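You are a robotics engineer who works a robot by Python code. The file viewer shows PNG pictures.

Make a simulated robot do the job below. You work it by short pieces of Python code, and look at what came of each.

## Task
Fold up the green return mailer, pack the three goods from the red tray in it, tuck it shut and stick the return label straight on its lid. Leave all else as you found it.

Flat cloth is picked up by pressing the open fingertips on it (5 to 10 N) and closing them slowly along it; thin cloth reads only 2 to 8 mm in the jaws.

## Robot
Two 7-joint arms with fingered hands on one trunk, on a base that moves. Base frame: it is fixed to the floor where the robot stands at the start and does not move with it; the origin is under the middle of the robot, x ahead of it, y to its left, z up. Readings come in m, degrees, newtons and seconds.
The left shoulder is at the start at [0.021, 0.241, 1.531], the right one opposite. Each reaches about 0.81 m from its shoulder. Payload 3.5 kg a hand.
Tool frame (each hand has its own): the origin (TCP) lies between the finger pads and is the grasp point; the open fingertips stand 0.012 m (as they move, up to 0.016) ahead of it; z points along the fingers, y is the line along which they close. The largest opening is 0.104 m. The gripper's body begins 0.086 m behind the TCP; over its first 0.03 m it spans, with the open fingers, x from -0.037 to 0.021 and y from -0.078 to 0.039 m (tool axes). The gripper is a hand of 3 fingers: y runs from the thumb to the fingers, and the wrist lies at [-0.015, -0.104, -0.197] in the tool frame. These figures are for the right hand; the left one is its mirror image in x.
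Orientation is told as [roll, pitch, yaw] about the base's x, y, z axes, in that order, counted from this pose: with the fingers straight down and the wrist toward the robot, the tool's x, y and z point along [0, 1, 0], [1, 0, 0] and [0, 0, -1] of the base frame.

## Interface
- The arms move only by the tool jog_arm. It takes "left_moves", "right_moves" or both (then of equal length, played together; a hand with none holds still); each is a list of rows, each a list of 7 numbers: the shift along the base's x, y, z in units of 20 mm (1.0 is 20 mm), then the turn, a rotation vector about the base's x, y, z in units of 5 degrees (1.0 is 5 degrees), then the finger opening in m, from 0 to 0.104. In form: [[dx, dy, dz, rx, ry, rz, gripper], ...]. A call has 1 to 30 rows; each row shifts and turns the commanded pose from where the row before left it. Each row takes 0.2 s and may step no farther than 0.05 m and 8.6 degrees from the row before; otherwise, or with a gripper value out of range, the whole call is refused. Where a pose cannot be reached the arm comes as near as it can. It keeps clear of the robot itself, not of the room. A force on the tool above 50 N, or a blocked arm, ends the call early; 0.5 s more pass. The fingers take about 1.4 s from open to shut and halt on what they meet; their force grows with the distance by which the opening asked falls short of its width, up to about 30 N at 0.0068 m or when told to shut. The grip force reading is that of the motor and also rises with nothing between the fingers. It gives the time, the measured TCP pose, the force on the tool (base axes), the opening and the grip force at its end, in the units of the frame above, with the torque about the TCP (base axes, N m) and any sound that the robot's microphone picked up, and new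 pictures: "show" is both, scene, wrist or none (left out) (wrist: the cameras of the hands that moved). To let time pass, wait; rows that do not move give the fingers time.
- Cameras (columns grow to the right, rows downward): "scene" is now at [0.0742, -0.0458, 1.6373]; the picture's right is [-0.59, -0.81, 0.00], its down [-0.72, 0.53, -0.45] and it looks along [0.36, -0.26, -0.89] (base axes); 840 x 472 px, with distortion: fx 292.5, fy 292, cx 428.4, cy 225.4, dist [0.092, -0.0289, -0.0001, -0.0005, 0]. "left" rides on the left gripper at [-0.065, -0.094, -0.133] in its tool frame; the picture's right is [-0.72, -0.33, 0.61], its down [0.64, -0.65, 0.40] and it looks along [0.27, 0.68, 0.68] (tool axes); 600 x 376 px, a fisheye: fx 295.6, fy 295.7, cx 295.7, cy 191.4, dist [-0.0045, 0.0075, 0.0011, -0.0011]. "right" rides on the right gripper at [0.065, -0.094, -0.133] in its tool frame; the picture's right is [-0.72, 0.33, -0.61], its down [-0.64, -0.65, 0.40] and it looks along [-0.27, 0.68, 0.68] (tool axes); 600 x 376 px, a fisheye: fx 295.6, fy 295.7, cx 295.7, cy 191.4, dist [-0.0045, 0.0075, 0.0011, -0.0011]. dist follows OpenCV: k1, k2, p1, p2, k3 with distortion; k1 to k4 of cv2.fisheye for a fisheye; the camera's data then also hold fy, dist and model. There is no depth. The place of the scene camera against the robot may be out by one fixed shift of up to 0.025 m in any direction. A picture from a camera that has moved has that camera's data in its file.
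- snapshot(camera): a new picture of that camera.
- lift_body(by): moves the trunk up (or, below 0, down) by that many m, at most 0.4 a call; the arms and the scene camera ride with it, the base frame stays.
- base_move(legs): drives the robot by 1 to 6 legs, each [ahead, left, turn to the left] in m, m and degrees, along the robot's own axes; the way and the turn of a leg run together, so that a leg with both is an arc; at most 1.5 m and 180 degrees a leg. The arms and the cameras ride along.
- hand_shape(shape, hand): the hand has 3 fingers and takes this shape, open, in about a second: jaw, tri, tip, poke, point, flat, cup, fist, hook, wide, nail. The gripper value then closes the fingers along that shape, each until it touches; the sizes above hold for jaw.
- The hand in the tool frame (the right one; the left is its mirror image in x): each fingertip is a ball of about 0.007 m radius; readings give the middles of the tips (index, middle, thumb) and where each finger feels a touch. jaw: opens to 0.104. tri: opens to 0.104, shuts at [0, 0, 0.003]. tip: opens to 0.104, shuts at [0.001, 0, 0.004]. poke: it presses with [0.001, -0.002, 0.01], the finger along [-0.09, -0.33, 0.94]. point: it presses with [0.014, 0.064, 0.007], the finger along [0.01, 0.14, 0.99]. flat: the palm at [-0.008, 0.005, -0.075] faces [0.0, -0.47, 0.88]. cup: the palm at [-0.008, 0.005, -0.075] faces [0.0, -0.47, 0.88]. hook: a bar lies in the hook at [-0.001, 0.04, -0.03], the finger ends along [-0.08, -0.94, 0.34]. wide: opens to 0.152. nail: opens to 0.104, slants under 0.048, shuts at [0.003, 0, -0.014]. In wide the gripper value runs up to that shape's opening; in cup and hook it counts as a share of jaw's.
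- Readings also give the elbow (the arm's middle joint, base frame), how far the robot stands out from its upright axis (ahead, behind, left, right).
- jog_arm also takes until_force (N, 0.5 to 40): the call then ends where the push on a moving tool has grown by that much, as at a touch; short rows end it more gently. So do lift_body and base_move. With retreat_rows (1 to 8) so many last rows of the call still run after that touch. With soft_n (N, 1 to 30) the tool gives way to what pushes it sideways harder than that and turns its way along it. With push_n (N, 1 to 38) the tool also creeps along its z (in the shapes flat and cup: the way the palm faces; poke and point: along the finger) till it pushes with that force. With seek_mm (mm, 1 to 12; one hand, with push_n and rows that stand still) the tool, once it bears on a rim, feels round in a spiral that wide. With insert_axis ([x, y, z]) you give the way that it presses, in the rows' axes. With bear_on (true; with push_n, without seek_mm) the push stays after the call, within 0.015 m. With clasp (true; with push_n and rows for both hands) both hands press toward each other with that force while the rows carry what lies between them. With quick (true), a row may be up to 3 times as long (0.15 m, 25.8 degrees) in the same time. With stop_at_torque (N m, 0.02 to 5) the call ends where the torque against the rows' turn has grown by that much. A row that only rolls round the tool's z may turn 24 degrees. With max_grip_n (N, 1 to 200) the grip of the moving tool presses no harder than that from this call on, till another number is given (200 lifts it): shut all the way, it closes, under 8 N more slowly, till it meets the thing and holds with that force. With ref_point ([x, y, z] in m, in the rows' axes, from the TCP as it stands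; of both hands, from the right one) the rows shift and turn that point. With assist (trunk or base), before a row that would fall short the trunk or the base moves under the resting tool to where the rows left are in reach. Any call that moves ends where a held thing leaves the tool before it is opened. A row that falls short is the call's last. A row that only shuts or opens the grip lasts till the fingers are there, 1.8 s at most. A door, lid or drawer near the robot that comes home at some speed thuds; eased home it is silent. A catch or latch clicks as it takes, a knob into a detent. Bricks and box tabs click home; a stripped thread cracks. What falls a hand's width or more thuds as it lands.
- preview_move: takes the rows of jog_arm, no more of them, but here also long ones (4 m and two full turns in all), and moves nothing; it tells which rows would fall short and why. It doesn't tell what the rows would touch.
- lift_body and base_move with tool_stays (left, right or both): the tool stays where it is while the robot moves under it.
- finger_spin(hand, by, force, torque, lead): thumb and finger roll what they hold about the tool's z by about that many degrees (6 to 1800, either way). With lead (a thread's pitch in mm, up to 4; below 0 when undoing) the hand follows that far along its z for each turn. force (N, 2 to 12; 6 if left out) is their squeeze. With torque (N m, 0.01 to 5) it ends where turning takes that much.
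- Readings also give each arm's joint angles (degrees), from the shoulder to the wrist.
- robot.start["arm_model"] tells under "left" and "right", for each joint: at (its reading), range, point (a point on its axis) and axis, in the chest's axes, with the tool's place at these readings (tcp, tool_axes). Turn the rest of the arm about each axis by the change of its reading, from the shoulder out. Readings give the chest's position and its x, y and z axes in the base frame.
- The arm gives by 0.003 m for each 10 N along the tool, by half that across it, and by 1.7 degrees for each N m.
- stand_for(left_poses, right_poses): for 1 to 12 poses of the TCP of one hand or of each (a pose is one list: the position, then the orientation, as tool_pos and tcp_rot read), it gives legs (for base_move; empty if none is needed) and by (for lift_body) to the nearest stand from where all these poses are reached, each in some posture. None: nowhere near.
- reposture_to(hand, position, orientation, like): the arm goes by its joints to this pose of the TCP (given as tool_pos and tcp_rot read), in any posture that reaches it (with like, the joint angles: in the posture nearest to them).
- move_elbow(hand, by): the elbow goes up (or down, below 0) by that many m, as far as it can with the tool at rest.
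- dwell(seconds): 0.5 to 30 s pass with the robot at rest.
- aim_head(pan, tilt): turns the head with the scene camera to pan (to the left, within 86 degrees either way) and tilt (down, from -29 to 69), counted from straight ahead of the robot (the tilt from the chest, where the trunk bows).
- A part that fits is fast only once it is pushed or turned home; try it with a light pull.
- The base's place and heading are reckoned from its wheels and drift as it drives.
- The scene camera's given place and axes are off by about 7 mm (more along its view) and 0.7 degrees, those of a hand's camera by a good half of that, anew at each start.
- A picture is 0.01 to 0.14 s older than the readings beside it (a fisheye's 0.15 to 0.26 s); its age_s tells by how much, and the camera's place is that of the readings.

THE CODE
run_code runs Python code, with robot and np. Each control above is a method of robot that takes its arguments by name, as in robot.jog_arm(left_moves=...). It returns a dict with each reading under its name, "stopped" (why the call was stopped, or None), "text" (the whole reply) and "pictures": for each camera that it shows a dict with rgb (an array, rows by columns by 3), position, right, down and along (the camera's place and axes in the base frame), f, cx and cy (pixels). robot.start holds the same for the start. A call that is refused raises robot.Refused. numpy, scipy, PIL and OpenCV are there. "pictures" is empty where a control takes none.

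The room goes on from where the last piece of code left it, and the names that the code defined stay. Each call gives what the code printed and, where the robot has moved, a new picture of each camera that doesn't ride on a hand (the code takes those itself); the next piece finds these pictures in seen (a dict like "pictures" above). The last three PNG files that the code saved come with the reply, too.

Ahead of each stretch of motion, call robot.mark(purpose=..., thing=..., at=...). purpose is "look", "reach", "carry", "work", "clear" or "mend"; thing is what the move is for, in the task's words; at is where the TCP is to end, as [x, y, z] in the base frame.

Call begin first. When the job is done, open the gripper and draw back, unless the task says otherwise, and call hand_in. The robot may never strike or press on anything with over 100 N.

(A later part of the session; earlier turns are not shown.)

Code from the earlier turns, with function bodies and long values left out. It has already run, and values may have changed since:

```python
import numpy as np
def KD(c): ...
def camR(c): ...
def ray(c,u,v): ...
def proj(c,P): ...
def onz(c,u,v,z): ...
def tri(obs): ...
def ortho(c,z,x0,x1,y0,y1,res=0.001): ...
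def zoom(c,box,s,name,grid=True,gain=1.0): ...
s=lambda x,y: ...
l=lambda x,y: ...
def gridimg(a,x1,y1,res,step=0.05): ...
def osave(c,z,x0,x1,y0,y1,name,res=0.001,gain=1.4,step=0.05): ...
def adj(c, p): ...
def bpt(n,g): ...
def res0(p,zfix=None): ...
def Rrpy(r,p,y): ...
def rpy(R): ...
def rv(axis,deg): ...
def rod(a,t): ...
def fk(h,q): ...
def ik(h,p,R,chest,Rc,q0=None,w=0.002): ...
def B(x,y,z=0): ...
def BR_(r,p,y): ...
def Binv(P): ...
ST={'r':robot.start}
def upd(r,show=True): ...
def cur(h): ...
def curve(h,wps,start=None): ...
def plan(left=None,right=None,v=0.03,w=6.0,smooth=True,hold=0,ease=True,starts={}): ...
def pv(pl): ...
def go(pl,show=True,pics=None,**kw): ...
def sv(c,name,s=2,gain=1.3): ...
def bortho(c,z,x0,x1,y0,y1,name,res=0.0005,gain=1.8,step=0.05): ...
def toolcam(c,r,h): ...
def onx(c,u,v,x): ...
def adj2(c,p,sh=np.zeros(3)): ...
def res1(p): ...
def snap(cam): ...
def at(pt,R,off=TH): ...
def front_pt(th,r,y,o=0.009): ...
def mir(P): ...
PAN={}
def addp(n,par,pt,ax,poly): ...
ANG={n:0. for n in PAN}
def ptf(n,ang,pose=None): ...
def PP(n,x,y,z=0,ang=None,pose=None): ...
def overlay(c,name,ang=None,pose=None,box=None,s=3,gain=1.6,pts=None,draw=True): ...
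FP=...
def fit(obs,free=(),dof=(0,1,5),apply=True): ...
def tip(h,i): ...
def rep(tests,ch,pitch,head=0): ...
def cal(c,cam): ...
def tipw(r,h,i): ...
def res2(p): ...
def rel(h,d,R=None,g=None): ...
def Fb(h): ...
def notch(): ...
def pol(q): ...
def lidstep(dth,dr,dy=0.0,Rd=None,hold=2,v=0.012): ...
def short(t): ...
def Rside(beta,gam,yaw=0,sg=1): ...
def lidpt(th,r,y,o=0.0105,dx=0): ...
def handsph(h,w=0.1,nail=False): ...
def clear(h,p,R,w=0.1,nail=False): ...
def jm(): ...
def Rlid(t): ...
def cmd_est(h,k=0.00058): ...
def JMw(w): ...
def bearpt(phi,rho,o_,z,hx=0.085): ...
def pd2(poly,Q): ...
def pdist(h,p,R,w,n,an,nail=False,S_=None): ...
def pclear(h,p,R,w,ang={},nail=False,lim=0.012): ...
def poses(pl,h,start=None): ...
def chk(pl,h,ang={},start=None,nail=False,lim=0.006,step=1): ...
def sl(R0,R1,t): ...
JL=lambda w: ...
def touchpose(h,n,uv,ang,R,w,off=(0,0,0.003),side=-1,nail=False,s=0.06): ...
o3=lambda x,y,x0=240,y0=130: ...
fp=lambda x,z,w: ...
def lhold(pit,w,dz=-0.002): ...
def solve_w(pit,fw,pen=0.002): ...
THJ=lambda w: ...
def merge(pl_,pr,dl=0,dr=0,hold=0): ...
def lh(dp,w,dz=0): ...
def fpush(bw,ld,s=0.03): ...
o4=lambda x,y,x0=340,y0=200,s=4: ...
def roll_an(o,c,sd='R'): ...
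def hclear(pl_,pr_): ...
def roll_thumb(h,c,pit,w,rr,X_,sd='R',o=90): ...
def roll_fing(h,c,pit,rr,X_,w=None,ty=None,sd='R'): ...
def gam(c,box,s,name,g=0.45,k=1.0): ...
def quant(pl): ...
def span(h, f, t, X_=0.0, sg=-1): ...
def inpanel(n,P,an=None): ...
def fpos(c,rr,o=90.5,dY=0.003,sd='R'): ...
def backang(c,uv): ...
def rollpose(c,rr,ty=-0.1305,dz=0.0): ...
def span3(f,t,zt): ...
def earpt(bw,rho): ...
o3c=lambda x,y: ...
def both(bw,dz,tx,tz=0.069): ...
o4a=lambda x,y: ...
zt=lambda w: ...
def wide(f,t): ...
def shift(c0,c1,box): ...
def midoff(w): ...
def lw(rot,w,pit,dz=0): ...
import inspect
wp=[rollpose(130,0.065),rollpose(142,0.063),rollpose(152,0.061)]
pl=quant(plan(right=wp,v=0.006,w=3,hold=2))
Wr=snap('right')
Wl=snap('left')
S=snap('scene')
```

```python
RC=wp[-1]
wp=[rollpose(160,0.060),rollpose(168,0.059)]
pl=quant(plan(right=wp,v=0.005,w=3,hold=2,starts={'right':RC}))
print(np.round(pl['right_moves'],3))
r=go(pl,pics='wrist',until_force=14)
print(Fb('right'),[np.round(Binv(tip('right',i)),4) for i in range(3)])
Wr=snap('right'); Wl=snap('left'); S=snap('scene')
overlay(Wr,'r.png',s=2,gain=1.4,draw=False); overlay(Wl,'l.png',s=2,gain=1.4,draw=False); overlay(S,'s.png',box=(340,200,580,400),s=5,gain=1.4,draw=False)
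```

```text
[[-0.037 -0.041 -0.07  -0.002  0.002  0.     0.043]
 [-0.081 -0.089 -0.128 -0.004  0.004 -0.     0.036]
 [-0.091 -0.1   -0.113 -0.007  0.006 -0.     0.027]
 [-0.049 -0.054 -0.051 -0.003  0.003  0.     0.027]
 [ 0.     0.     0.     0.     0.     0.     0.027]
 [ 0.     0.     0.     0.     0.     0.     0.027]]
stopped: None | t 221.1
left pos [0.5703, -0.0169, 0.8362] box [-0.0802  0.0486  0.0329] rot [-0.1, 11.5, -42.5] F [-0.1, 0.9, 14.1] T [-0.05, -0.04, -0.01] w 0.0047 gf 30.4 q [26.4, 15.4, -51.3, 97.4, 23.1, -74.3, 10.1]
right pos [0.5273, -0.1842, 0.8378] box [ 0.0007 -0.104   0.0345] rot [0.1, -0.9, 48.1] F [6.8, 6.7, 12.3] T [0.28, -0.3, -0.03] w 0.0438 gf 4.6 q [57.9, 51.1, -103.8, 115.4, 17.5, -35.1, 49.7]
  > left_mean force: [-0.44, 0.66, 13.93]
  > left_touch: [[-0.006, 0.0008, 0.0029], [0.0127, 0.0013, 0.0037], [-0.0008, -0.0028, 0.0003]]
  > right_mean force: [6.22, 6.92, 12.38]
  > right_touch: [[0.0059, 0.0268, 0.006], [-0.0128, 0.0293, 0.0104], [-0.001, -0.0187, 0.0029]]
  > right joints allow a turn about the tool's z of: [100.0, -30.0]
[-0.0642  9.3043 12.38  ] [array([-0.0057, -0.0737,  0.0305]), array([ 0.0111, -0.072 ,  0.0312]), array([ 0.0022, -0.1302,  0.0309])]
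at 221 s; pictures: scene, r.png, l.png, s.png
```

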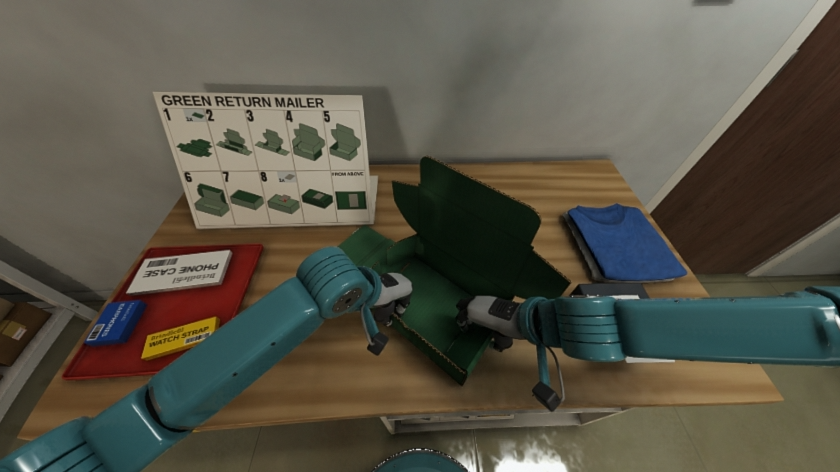

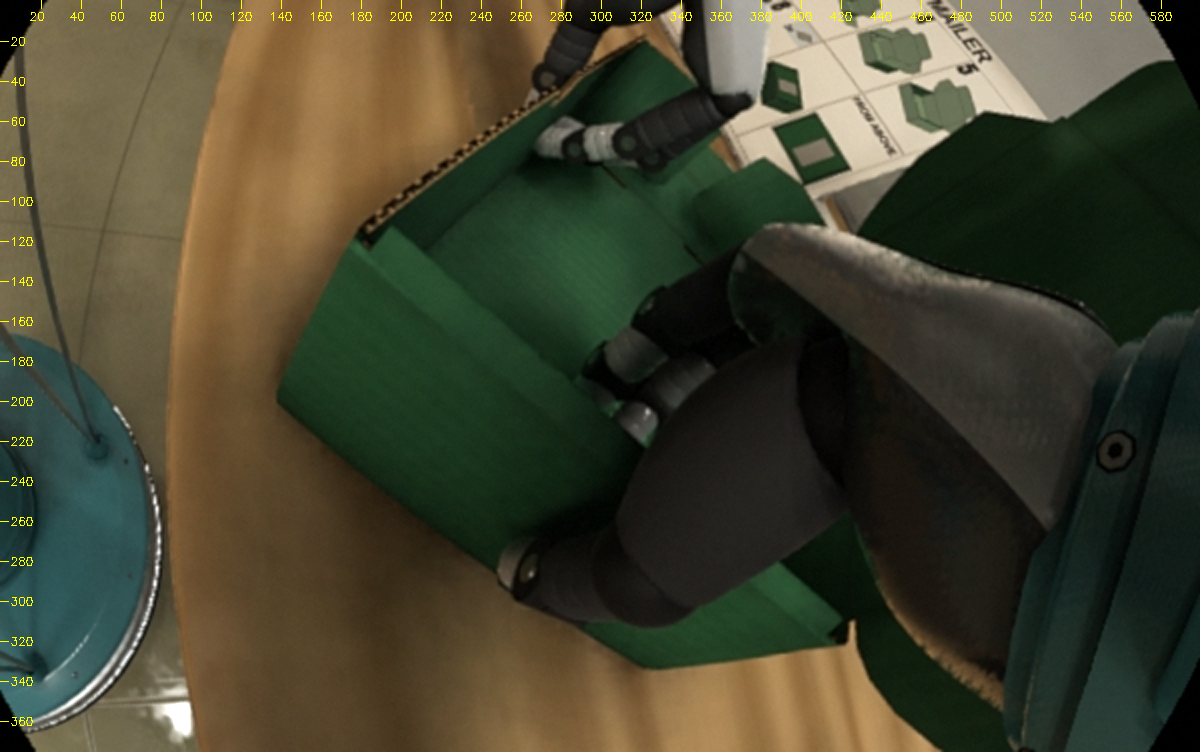

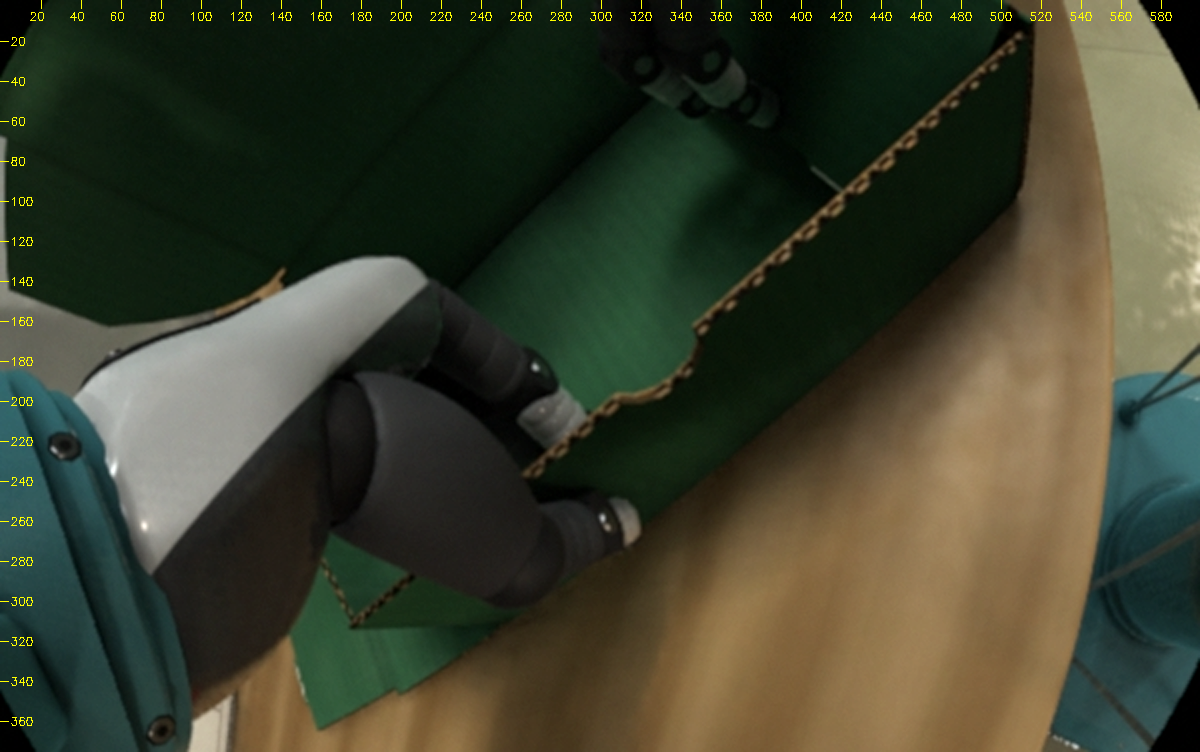

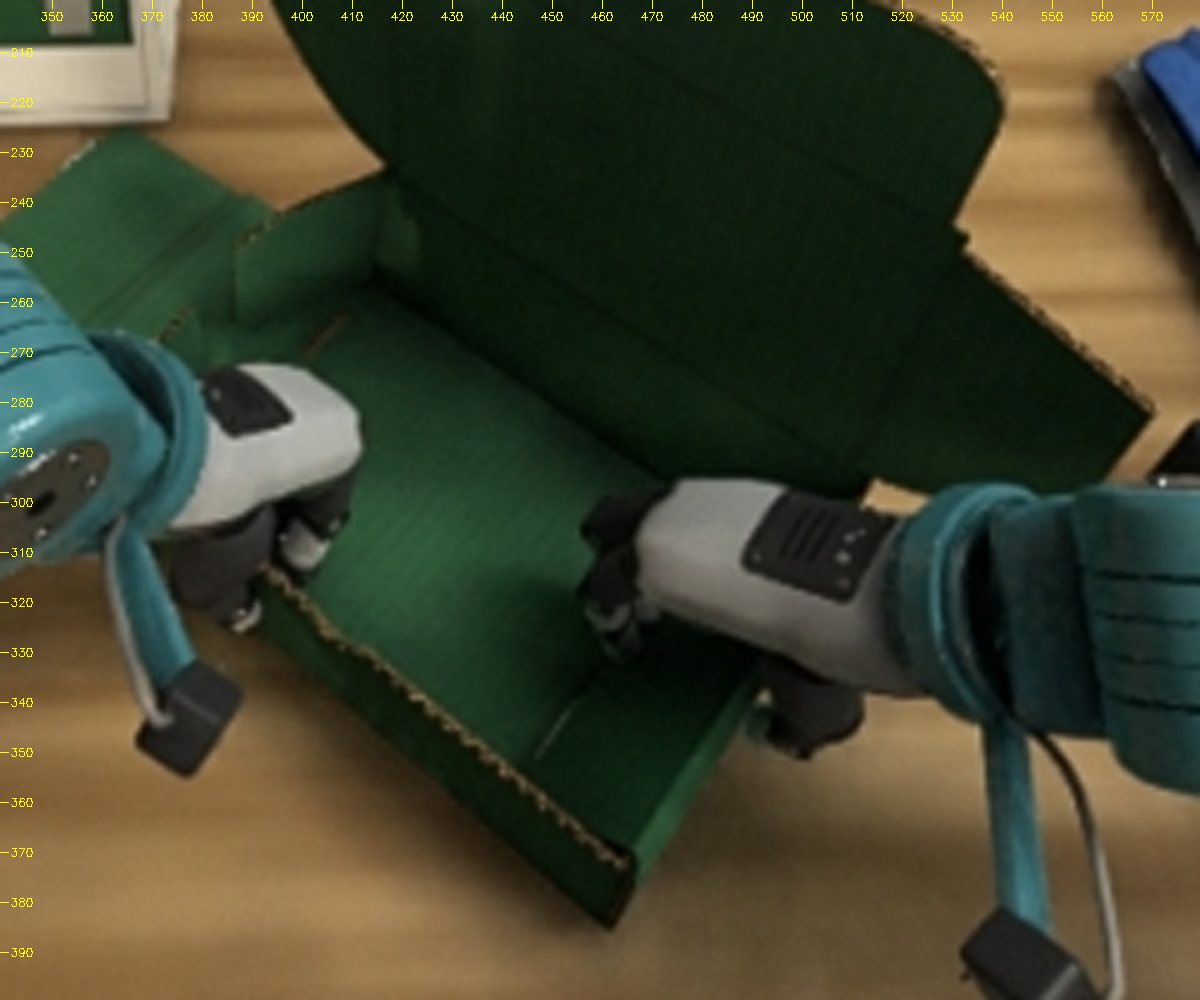

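```python
gam(Wr,(150,90,250,170),12,'r1.png',0.6,1.3)
gam(Wr,(360,265,450,345),12,'r2.png',0.6,1.3)
gam(Wl,(440,0,540,80),12,'l1.png',0.5,1.4)
print(FP)
for n in PAN: print(n,{k:(np.round(v,4).tolist() if isinstance(v,np.ndarray) else v) for k,v in PAN[n].items()})
```

```text
{'sfR': ('base', -0.041, -0.1154), 'sbR': ('base', 0.041, -0.1154), 'sfL': ('base', -0.041, 0.1154), 'sbL': ('base', 0.041, 0.1154), 'notch': ('front', -0.144, 0), 'ifL': ('inL', -0.0715, 0.28), 'ibL': ('inL', 0.0715, 0.28), 'ftL': ('flL', 0.275, 0.178), 'ebL': ('beL', 0.1365, 0.1915), 'efL': ('feL', -0.1365, 0.1915), 'eb0L': ('beL', 0.0815, 0.1915), 'ef0L': ('feL', -0.0815, 0.1915), 'BL': ('base', 0.0785, 0.1215), 'FL': ('base', -0.0785, 0.1215), 'fwL': ('front', -0.155, 0.119), 'bwL': ('back', 0.155, 0.119), 'lfL': ('lid', 0.305, 0.111), 'ofL': ('outL', -0.079, 0.199), 'obL': ('outL', 0.079, 0.199), 'fmL': ('flL', 0.22, 0.178), 'ifR': ('inR', -0.0715, -0.28), 'ibR': ('inR', 0.0715, -0.28), 'ftR': ('flR', 0.275, -0.178), 'ebR': ('beR', 0.1365, -0.1915), 'efR': ('feR', -0.1365, -0.1915), 'eb0R': ('beR', 0.0815, -0.1915), 'ef0R': ('feR', -0.0815, -0.1915), 'BR': ('base', 0.0785, -0.1215), 'FR': ('base', -0.0785, -0.1215), 'fwR': ('front', -0.155, -0.119), 'bwR': ('back', 0.155, -0.119), 'lfR': ('lid', 0.305, -0.111), 'ofR': ('outR', -0.079, -0.199), 'obR': ('outR', 0.079, -0.199), 'fmR': ('flR', 0.22, -0.178), 'tkR': ('tuck', 0.358, -0.105), 'lhR': ('lid', 0.155, -0.115)}
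base {'par': None, 'pt': [0.0, 0.0, 0.0], 'ax': [1.0, 0.0, 0.0], 'poly': [[-0.0785, -0.1215, 0.0], [0.0785, -0.1215, 0.0], [0.0785, 0.1215, 0.0], [-0.0785, 0.1215, 0.0]]}
front {'par': 'base', 'pt': [-0.0785, 0.0, 0.0], 'ax': [0.0, 1.0, 0.0], 'poly': [[-0.0785, -0.119, 0.0], [-0.0785, 0.119, 0.0], [-0.155, 0.119, 0.0], [-0.155, 0.011, 0.0], [-0.147, 0.008, 0.0], [-0.144, 0.0, 0.0], [-0.147, -0.008, 0.0], [-0.155, -0.011, 0.0], [-0.155, -0.119, 0.0]]}
back {'par': 'base', 'pt': [0.0785, 0.0, 0.0], 'ax': [0.0, -1.0, 0.0], 'poly': [[0.0785, -0.119, 0.0], [0.0785, 0.119, 0.0], [0.155, 0.119, 0.0], [0.155, -0.119, 0.0]]}
lid {'par': 'back', 'pt': [0.155, 0.0, 0.0], 'ax': [0.0, -1.0, 0.0], 'poly': [[0.155, -0.111, 0.0], [0.155, 0.111, 0.0], [0.305, 0.111, 0.0], [0.305, -0.111, 0.0]]}
tuck {'par': 'lid', 'pt': [0.305, 0.0, 0.0], 'ax': [0.0, -1.0, 0.0], 'poly': [[0.305, -0.105, 0.0], [0.305, 0.105, 0.0], [0.358, 0.105, 0.0], [0.371, 0.1, 0.0], [0.376, 0.087, 0.0], [0.376, -0.087, 0.0], [0.371, -0.1, 0.0], [0.358, -0.105, 0.0]]}
feL {'par': 'front', 'pt': [0.0, 0.119, 0.0], 'ax': [1.0, 0.0, 0.0], 'poly': [[-0.0815, 0.119, 0.0], [-0.0815, 0.1915, 0.0], [-0.1365, 0.1915, 0.0], [-0.149, 0.167, 0.0], [-0.152, 0.119, 0.0]]}
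beL {'par': 'back', 'pt': [0.0, 0.119, 0.0], 'ax': [1.0, 0.0, 0.0], 'poly': [[0.0815, 0.119, 0.0], [0.0815, 0.1915, 0.0], [0.1365, 0.1915, 0.0], [0.149, 0.167, 0.0], [0.152, 0.119, 0.0]]}
outL {'par': 'base', 'pt': [0.0, 0.1215, 0.0], 'ax': [1.0, 0.0, 0.0], 'poly': [[-0.079, 0.1215, 0.0], [0.079, 0.1215, 0.0], [0.079, 0.199, 0.0], [-0.079, 0.199, 0.0]]}
topL {'par': 'outL', 'pt': [0.0, 0.199, 0.0], 'ax': [1.0, 0.0, 0.0], 'poly': [[-0.074, 0.199, 0.0], [0.074, 0.199, 0.0], [0.074, 0.2065, 0.0], [-0.074, 0.2065, 0.0]]}
inL {'par': 'topL', 'pt': [0.0, 0.2065, 0.0], 'ax': [1.0, 0.0, 0.0], 'poly': [[-0.074, 0.2065, 0.0], [0.074, 0.2065, 0.0], [0.0715, 0.28, 0.0], [0.055, 0.28, 0.0], [0.053, 0.284, 0.0], [0.029, 0.284, 0.0], [0.027, 0.28, 0.0], [-0.027, 0.28, 0.0], [-0.029, 0.284, 0.0], [-0.053, 0.284, 0.0], [-0.055, 0.28, 0.0], [-0.0715, 0.28, 0.0]]}
flL {'par': 'lid', 'pt': [0.0, 0.111, 0.0], 'ax': [1.0, 0.0, 0.0], 'poly': [[0.157, 0.111, 0.0], [0.16, 0.127, 0.0], [0.17, 0.142, 0.0], [0.19, 0.16, 0.0], [0.22, 0.178, 0.0], [0.275, 0.178, 0.0], [0.299, 0.111, 0.0]]}
feR {'par': 'front', 'pt': [0.0, -0.119, 0.0], 'ax': [-1.0, 0.0, 0.0], 'poly': [[-0.0815, -0.119, 0.0], [-0.0815, -0.1915, 0.0], [-0.1365, -0.1915, 0.0], [-0.149, -0.167, 0.0], [-0.152, -0.119, 0.0]]}
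beR {'par': 'back', 'pt': [0.0, -0.119, 0.0], 'ax': [-1.0, 0.0, 0.0], 'poly': [[0.0815, -0.119, 0.0], [0.0815, -0.1915, 0.0], [0.1365, -0.1915, 0.0], [0.149, -0.167, 0.0], [0.152, -0.119, 0.0]]}
outR {'par': 'base', 'pt': [0.0, -0.1215, 0.0], 'ax': [-1.0, 0.0, 0.0], 'poly': [[-0.079, -0.1215, 0.0], [0.079, -0.1215, 0.0], [0.079, -0.199, 0.0], [-0.079, -0.199, 0.0]]}
topR {'par': 'outR', 'pt': [0.0, -0.199, 0.0], 'ax': [-1.0, 0.0, 0.0], 'poly': [[-0.074, -0.199, 0.0], [0.074, -0.199, 0.0], [0.074, -0.2065, 0.0], [-0.074, -0.2065, 0.0]]}
inR {'par': 'topR', 'pt': [0.0, -0.2065, 0.0], 'ax': [-1.0, 0.0, 0.0], 'poly': [[-0.074, -0.2065, 0.0], [0.074, -0.2065, 0.0], [0.0715, -0.28, 0.0], [0.055, -0.28, 0.0], [0.053, -0.284, 0.0], [0.029, -0.284, 0.0], [0.027, -0.28, 0.0], [-0.027, -0.28, 0.0], [-0.029, -0.284, 0.0], [-0.053, -0.284, 0.0], [-0.055, -0.28, 0.0], [-0.0715, -0.28, 0.0]]}
flR {'par': 'lid', 'pt': [0.0, -0.111, 0.0], 'ax': [-1.0, 0.0, 0.0], 'poly': [[0.157, -0.111, 0.0], [0.16, -0.127, 0.0], [0.17, -0.142, 0.0], [0.19, -0.16, 0.0], [0.22, -0.178, 0.0], [0.275, -0.178, 0.0], [0.299, -0.111, 0.0]]}
at 221 s; pictures: r1.png, r2.png, l1.png
```

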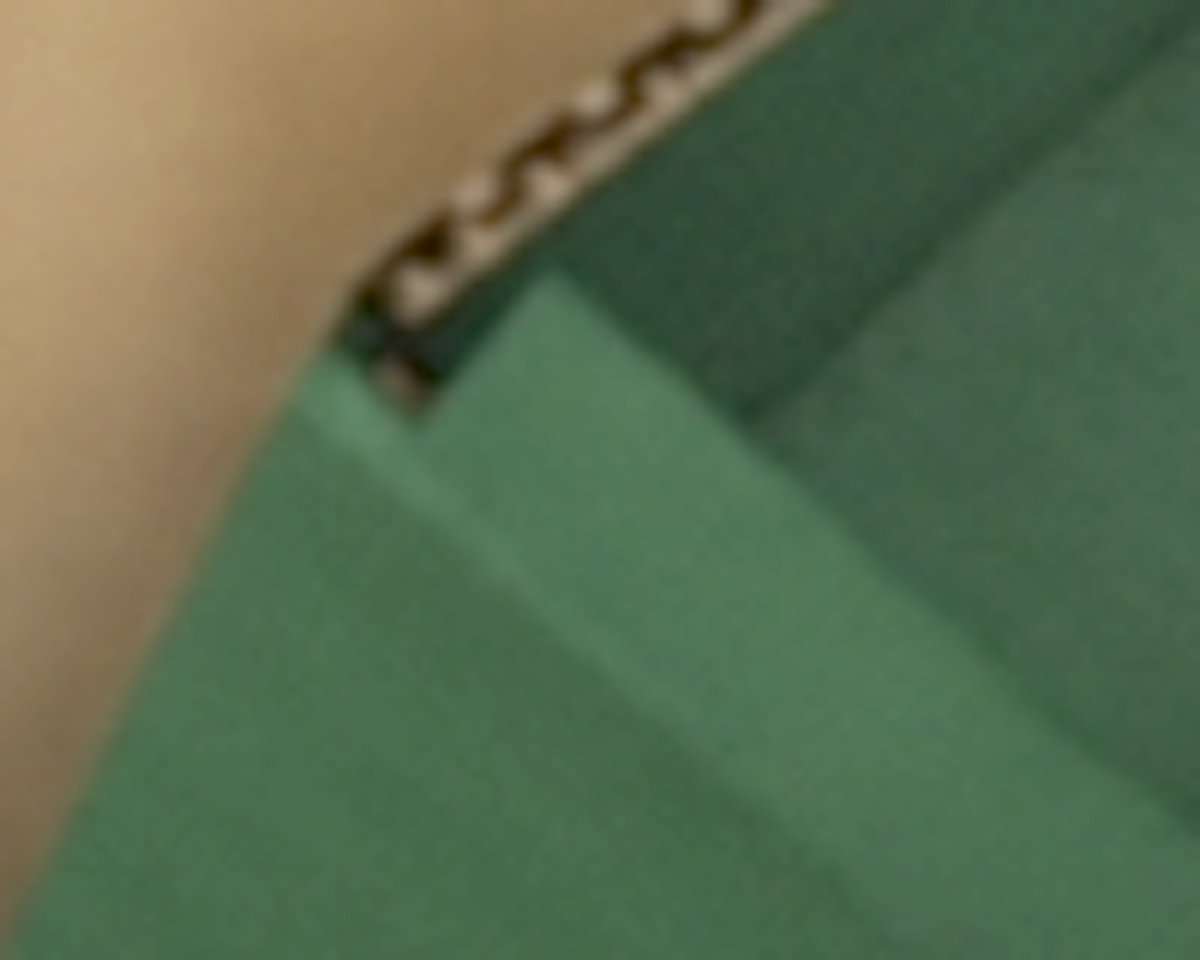

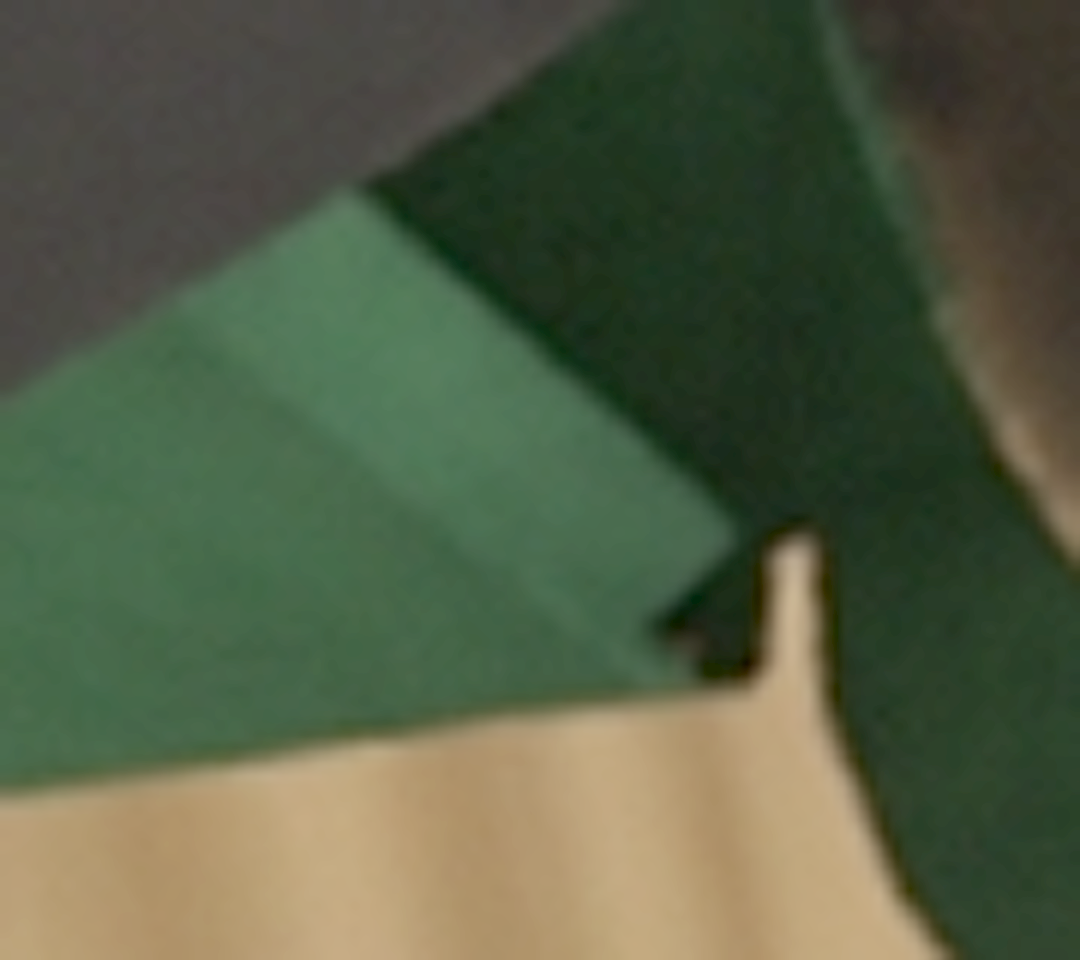

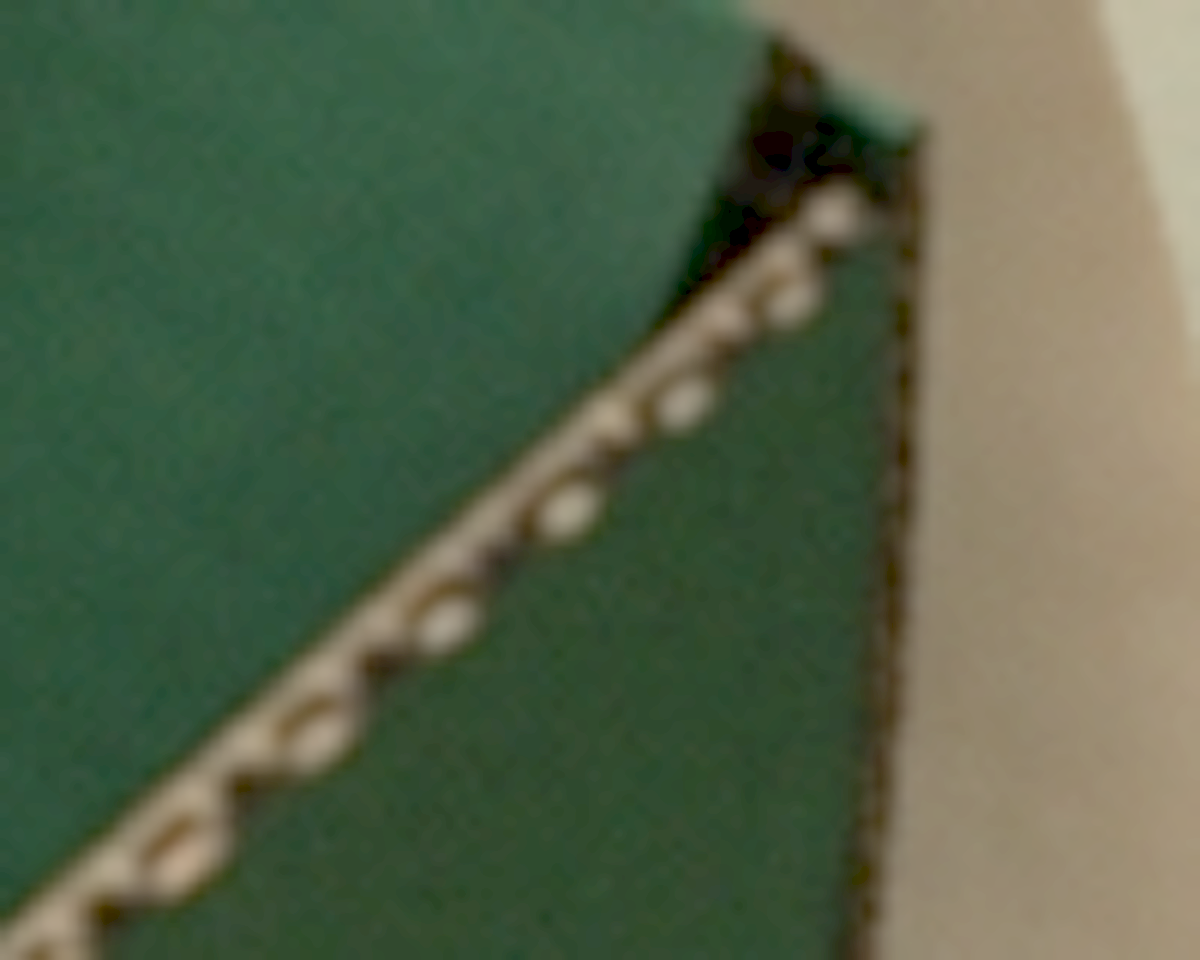

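```python
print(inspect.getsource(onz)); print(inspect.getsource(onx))
def ray(c,u,v):
    p=onz(c,u,v,c['position'][2]-0.1) if False else None
def onbX(c,u,v,X,ax=0):
    o=np.array(c['position'],float); P=onz(c,u,v,o[2]-0.1); a=Binv(o); b=Binv(P); t=(X-a[ax])/(b[ax]-a[ax]); return a+t*(b-a)
z1=lambda x,y:(x/12+150-0.5,y/12+90-0.5); z2=lambda x,y:(x/12+360-0.5,y/12+265-0.5)
for nm,uv,X in [('strip root f',z1(428,412),-0.074),('strip tip f',z1(548,270),-0.074),('outer top f (out)',z1(300,395),-0.079),('outer top f (in)',z1(335,345),-0.079),('strip root b',z2(650,625),0.074),('strip tip b',z2(738,530),0.074),('outer top b',z2(640,695),0.079),('outer top b in',z2(700,680),0.079)]:
    print(nm,np.round(onbX(Wr,*uv,X),4))
for nm,uv in [('bw corner',z2(760,682)),('bw top',z2(772,545))]:
    print(nm,[np.round(onbX(Wr,*uv,z,2),4) for z in (0.0735,0.0765)])
overlay(S,'s.png',ang={'back':84,'lid':8.8},box=(380,140,580,320),s=6,gain=1.6)
```

```text
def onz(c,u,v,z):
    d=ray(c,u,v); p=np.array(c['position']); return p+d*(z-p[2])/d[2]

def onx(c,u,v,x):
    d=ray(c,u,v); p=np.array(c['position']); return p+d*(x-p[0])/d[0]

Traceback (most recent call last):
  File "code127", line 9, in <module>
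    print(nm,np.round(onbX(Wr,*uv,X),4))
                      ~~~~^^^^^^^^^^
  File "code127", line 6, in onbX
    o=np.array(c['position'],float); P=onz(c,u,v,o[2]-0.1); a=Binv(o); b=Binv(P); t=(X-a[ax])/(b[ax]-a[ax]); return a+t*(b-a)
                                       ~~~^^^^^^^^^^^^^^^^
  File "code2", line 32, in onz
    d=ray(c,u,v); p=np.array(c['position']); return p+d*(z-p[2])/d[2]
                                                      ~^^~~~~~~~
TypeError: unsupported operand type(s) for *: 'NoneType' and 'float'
at 221 s; pictures: none, as the robot has not moved
```

```python
import linecache
src=''.join(linecache.getlines('code2')); exec(src[src.index('def ray'):src.index('def proj')])
def onbX(c,u,v,X,ax=0):
    o=np.array(c['position'],float); a=Binv(o); b=Binv(o+ray(c,u,v)); t=(X-a[ax])/(b[ax]-a[ax]); return a+t*(b-a)
for nm,uv,X in [('strip root f',z1(428,412),-0.074),('strip tip f',z1(548,270),-0.074),('outer top f (out)',z1(300,395),-0.079),('outer top f (in)',z1(335,345),-0.079),('strip root b',z2(650,625),0.074),('strip tip b',z2(738,530),0.074),('outer top b',z2(640,695),0.079),('outer top b in',z2(700,680),0.079)]:
    print(nm,np.round(onbX(Wr,*uv,X),4))
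for nm,uv in [('bw corner',z2(760,682)),('bw top',z2(772,545))]:
    print(nm,[np.round(onbX(Wr,*uv,z,2),4) for z in (0.0735,0.0765)])
print(Binv(Wr['position']))
overlay(S,'s.png',ang={'back':84,'lid':8.8},box=(380,140,580,320),s=6,gain=1.6)
overlay(Wr,'r.png',ang={'back':84,'lid':8.8,'topR':45,'inR':102},s=2,gain=1.6)
```

```text
strip root f [-0.074  -0.1371  0.096 ]
strip tip f [-0.074  -0.134   0.0995]
outer top f (out) [-0.079  -0.1312  0.0865]
outer top f (in) [-0.079  -0.1306  0.0883]
strip root b [ 0.074  -0.1201  0.0763]
strip tip b [ 0.074  -0.1159  0.0808]
outer top b [ 0.079  -0.121   0.0729]
outer top b in [ 0.079  -0.1209  0.0764]
bw corner [array([ 0.0895, -0.1159,  0.0735]), array([ 0.0845, -0.1187,  0.0765])]
bw top [array([ 0.0894, -0.1079,  0.0735]), array([ 0.0844, -0.1109,  0.0765])]
[-0.0592 -0.198   0.1636]
at 221 s; pictures: s.png, r.png
```

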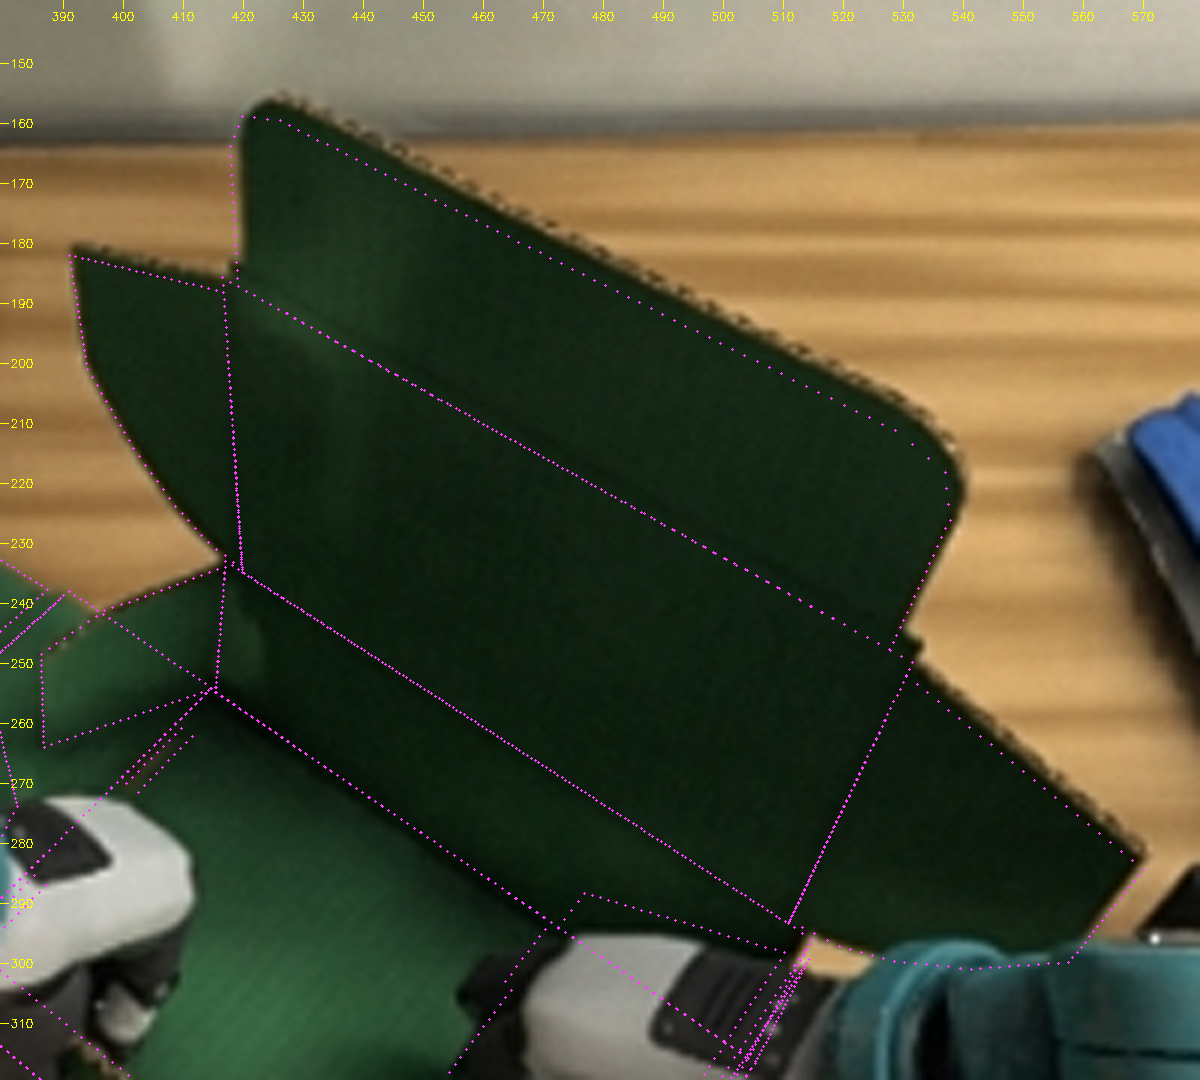

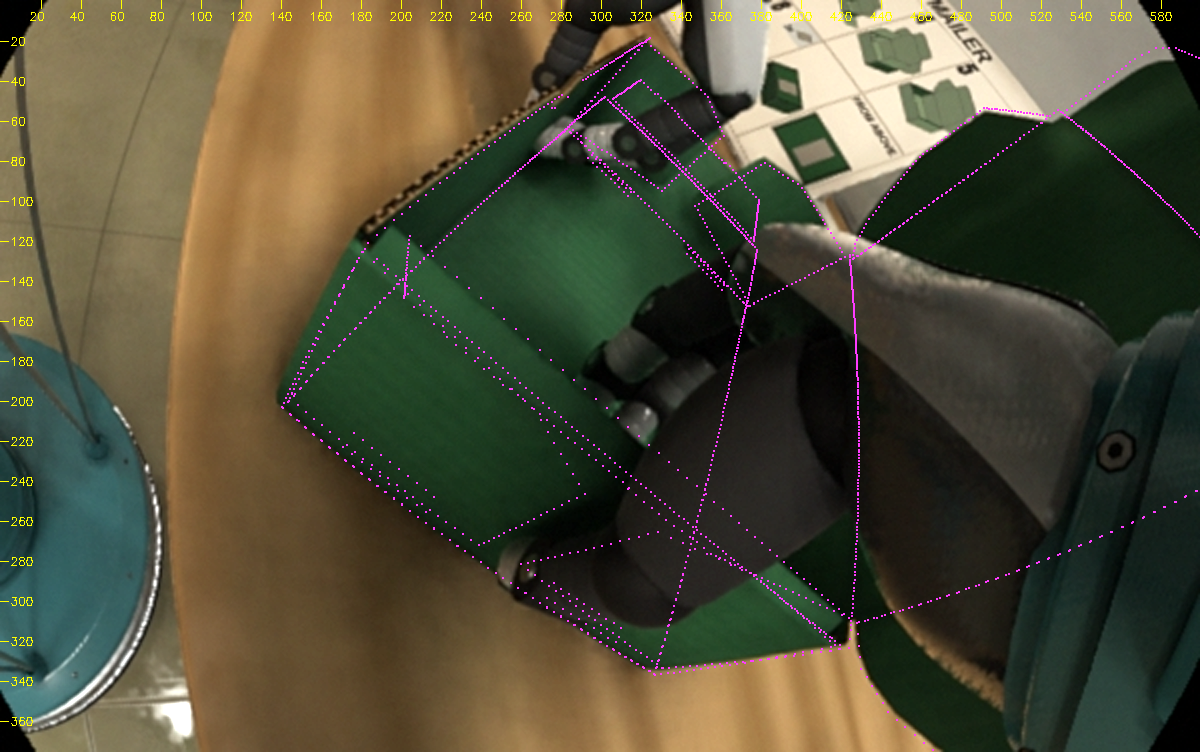

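```python
RC=wp[-1]
S1=S; W1=Wr
r=upd(robot.dwell(seconds=3.0))
print(Fb('right'),Fb('left'),[np.round(Binv(tip('right',i)),4) for i in range(3)])
Wr=snap('right'); Wl=snap('left'); S=snap('scene')
gam(Wl,(270,0,520,130),5,'l1.png',0.45,1.6)
gam(Wr,(360,265,450,345),12,'r2.png',0.6,1.3)
print(shift(W1,Wr,(480,30,600,90)))
```

```text
stopped: None | t 224.1
left pos [0.5703, -0.0169, 0.8363] box [-0.0802  0.0486  0.033 ] rot [-0.2, 11.5, -42.3] F [-0.8, 0.9, 13.2] T [-0.03, -0.03, 0.02] w 0.0048 gf 30.1 q [26.4, 15.4, -51.3, 97.5, 23.1, -74.4, 10.1]
right pos [0.5271, -0.1844, 0.8375] box [ 0.0007 -0.1043  0.0342] rot [0.2, -0.8, 47.9] F [6.3, 6.5, 11.5] T [0.27, -0.23, 0.0] w 0.0441 gf 5.2 q [58.0, 51.1, -103.8, 115.4, 17.6, -35.0, 49.6]
  > left_mean force: [-0.62, 1.07, 14.21]
  > left_touch: [[-0.0064, 0.0007, 0.003], [0.01, 0.0008, 0.003], [-0.0013, -0.0027, -0.0005]]
  > right_mean force: [6.28, 6.73, 11.98]
  > right_touch: [[0.0058, 0.0265, 0.0062], [-0.0128, 0.0291, 0.0095], [-0.001, -0.019, 0.0036]]
[ 0.1081  9.2043 11.98  ] [-1.179   0.3732 14.21  ] [array([-0.0057, -0.074 ,  0.0301]), array([ 0.011 , -0.0723,  0.0315]), array([ 0.0021, -0.1305,  0.0306])]
[ 0.21 -0.38]
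at 224 s; pictures: scene, l1.png, r2.png
```

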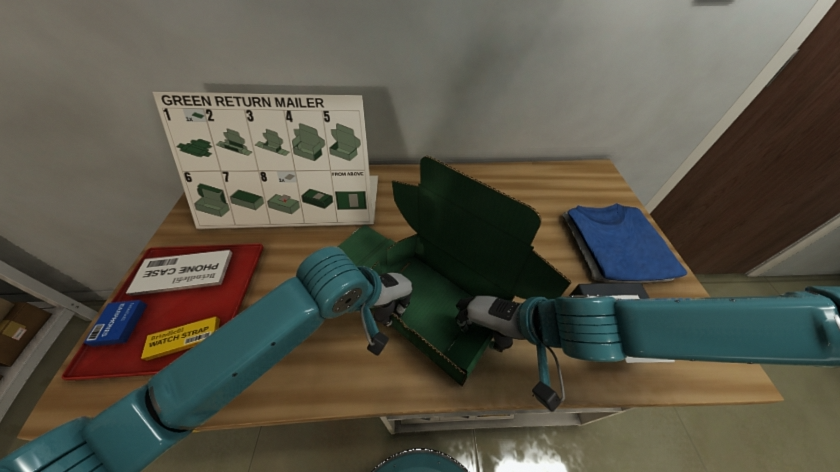

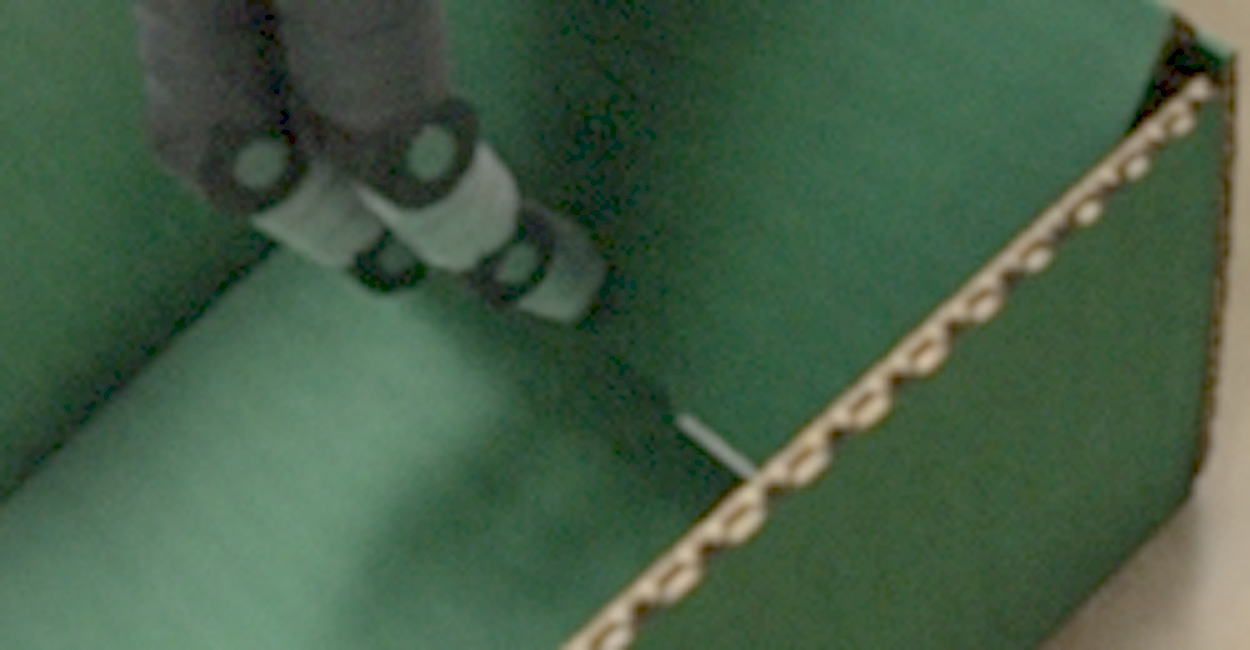

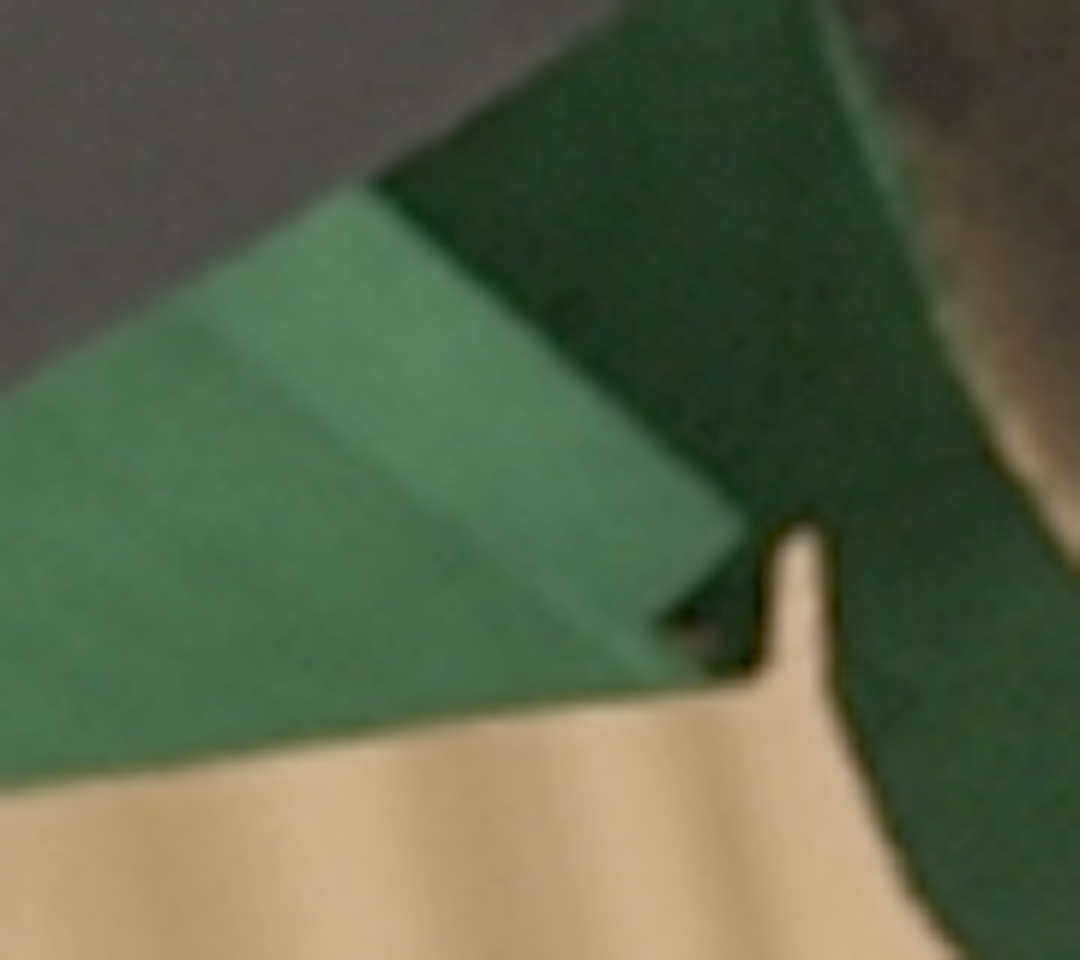

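```python
W1=Wr; L1=Wl
wp=[span('right',(-0.066,0.036),(-0.1285,0.038),0.003),span('right',(-0.059,0.040),(-0.1235,0.047),0.003)]
for p,R,w in wp: print(np.round(Binv(p),4),np.round(rpy(R),1),w,pclear('right',p,R,w,{**roll_an(90,140)},lim=0.004))
pl=quant(plan(right=wp,v=0.005,w=3,hold=2,starts={'right':RC}))
print(np.round(pl['right_moves'],3)); pv(pl)
robot.mark(purpose='mend',thing='right side wall of the green mailer',at=list(map(float,wp[-1][0])))
r=go(pl,pics='wrist'); RC=wp[-1]
print(Fb('right'),Fb('left'),[np.round(Binv(tip('right',i)),4) for i in range(3)])
Wr=snap('right'); Wl=snap('left'); S=snap('scene')
overlay(Wr,'r.png',s=2,gain=1.4,draw=False)
gam(Wl,(440,0,540,80),12,'l1.png',0.5,1.4)
```

```text
[ 0.0002 -0.0972  0.0399] [ 0.   0.3 47.7] 0.048531991812191616 {'feR': (0.0018, 40), 'beR': (0.0037, 40), 'outR': (-0.0035, 40), 'topR': (0.0038, 33), 'inR': (-0.0003, 50)}
[ 0.0002 -0.091   0.0463] [-0.   4.7 47.7] 0.05087873303325212 {'feR': (-0.0007, 40), 'beR': (0.0024, 40), 'outR': (-0.008, 40), 'topR': (-0.0039, 34), 'inR': (0.0034, 34)}
[[ 0.052  0.057  0.086  0.003 -0.002 -0.     0.027]
 [ 0.105  0.115  0.17   0.005 -0.005  0.     0.035]
 [ 0.105  0.115  0.169  0.005 -0.005 -0.     0.04 ]
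 [ 0.106  0.116  0.168  0.005 -0.005  0.     0.046]
 [ 0.106  0.117  0.168 -0.149  0.135  0.     0.051]
 [ 0.107  0.118  0.166 -0.335  0.305  0.     0.051]
 [ 0.054  0.059  0.083 -0.167  0.153  0.     0.051]
 [ 0.     0.     0.     0.     0.     0.     0.051]
 [ 0.     0.     0.     0.     0.     0.     0.051]]
9 rows: every row is in reach
right fingertips at the last pose, as now bent (base frame): [[0.55, -0.148, 0.843], [0.564, -0.158, 0.844], [0.518, -0.194, 0.849]]
stopped: None | t 226.4
left pos [0.5705, -0.0171, 0.8362] box [-0.0799  0.0486  0.0329] rot [-0.1, 11.6, -42.3] F [0.6, 2.6, 13.5] T [-0.08, -0.04, 0.07] w 0.0048 gf 30.0 q [26.4, 15.4, -51.2, 97.5, 23.1, -74.4, 10.1]
right pos [0.5341, -0.1751, 0.8482] box [-0.0004 -0.0927  0.0449] rot [0.1, 5.1, 47.5] F [-2.3, -3.7, -2.5] T [0.08, -0.06, 0.06] w 0.0504 gf 0.0 q [64.3, 46.7, -105.9, 115.0, 29.0, -41.9, 46.0]
  > left_mean force: [-0.07, 2.29, 13.99]
  > left_touch: [[-0.0062, 0.0008, 0.0035], [0.01, 0.0008, 0.0028], [-0.0011, -0.0026, -0.0002]]
  > right_mean force: [-2.19, -2.76, -1.79]
  > right_touch: [-, [-0.0151, 0.0307, 0.0107], [-0.001, -0.0282, 0.0022]]
  > right joints allow a turn about the tool's z of: [90.0, -30.0]
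[ 0.2405 -3.5151 -1.79  ] [-1.5943  1.6454 13.99  ] [array([-0.0062, -0.0621,  0.0372]), array([ 0.0102, -0.0613,  0.039 ]), array([-0.    , -0.1269,  0.0455])]
at 226 s; pictures: scene, r.png, l1.png
```

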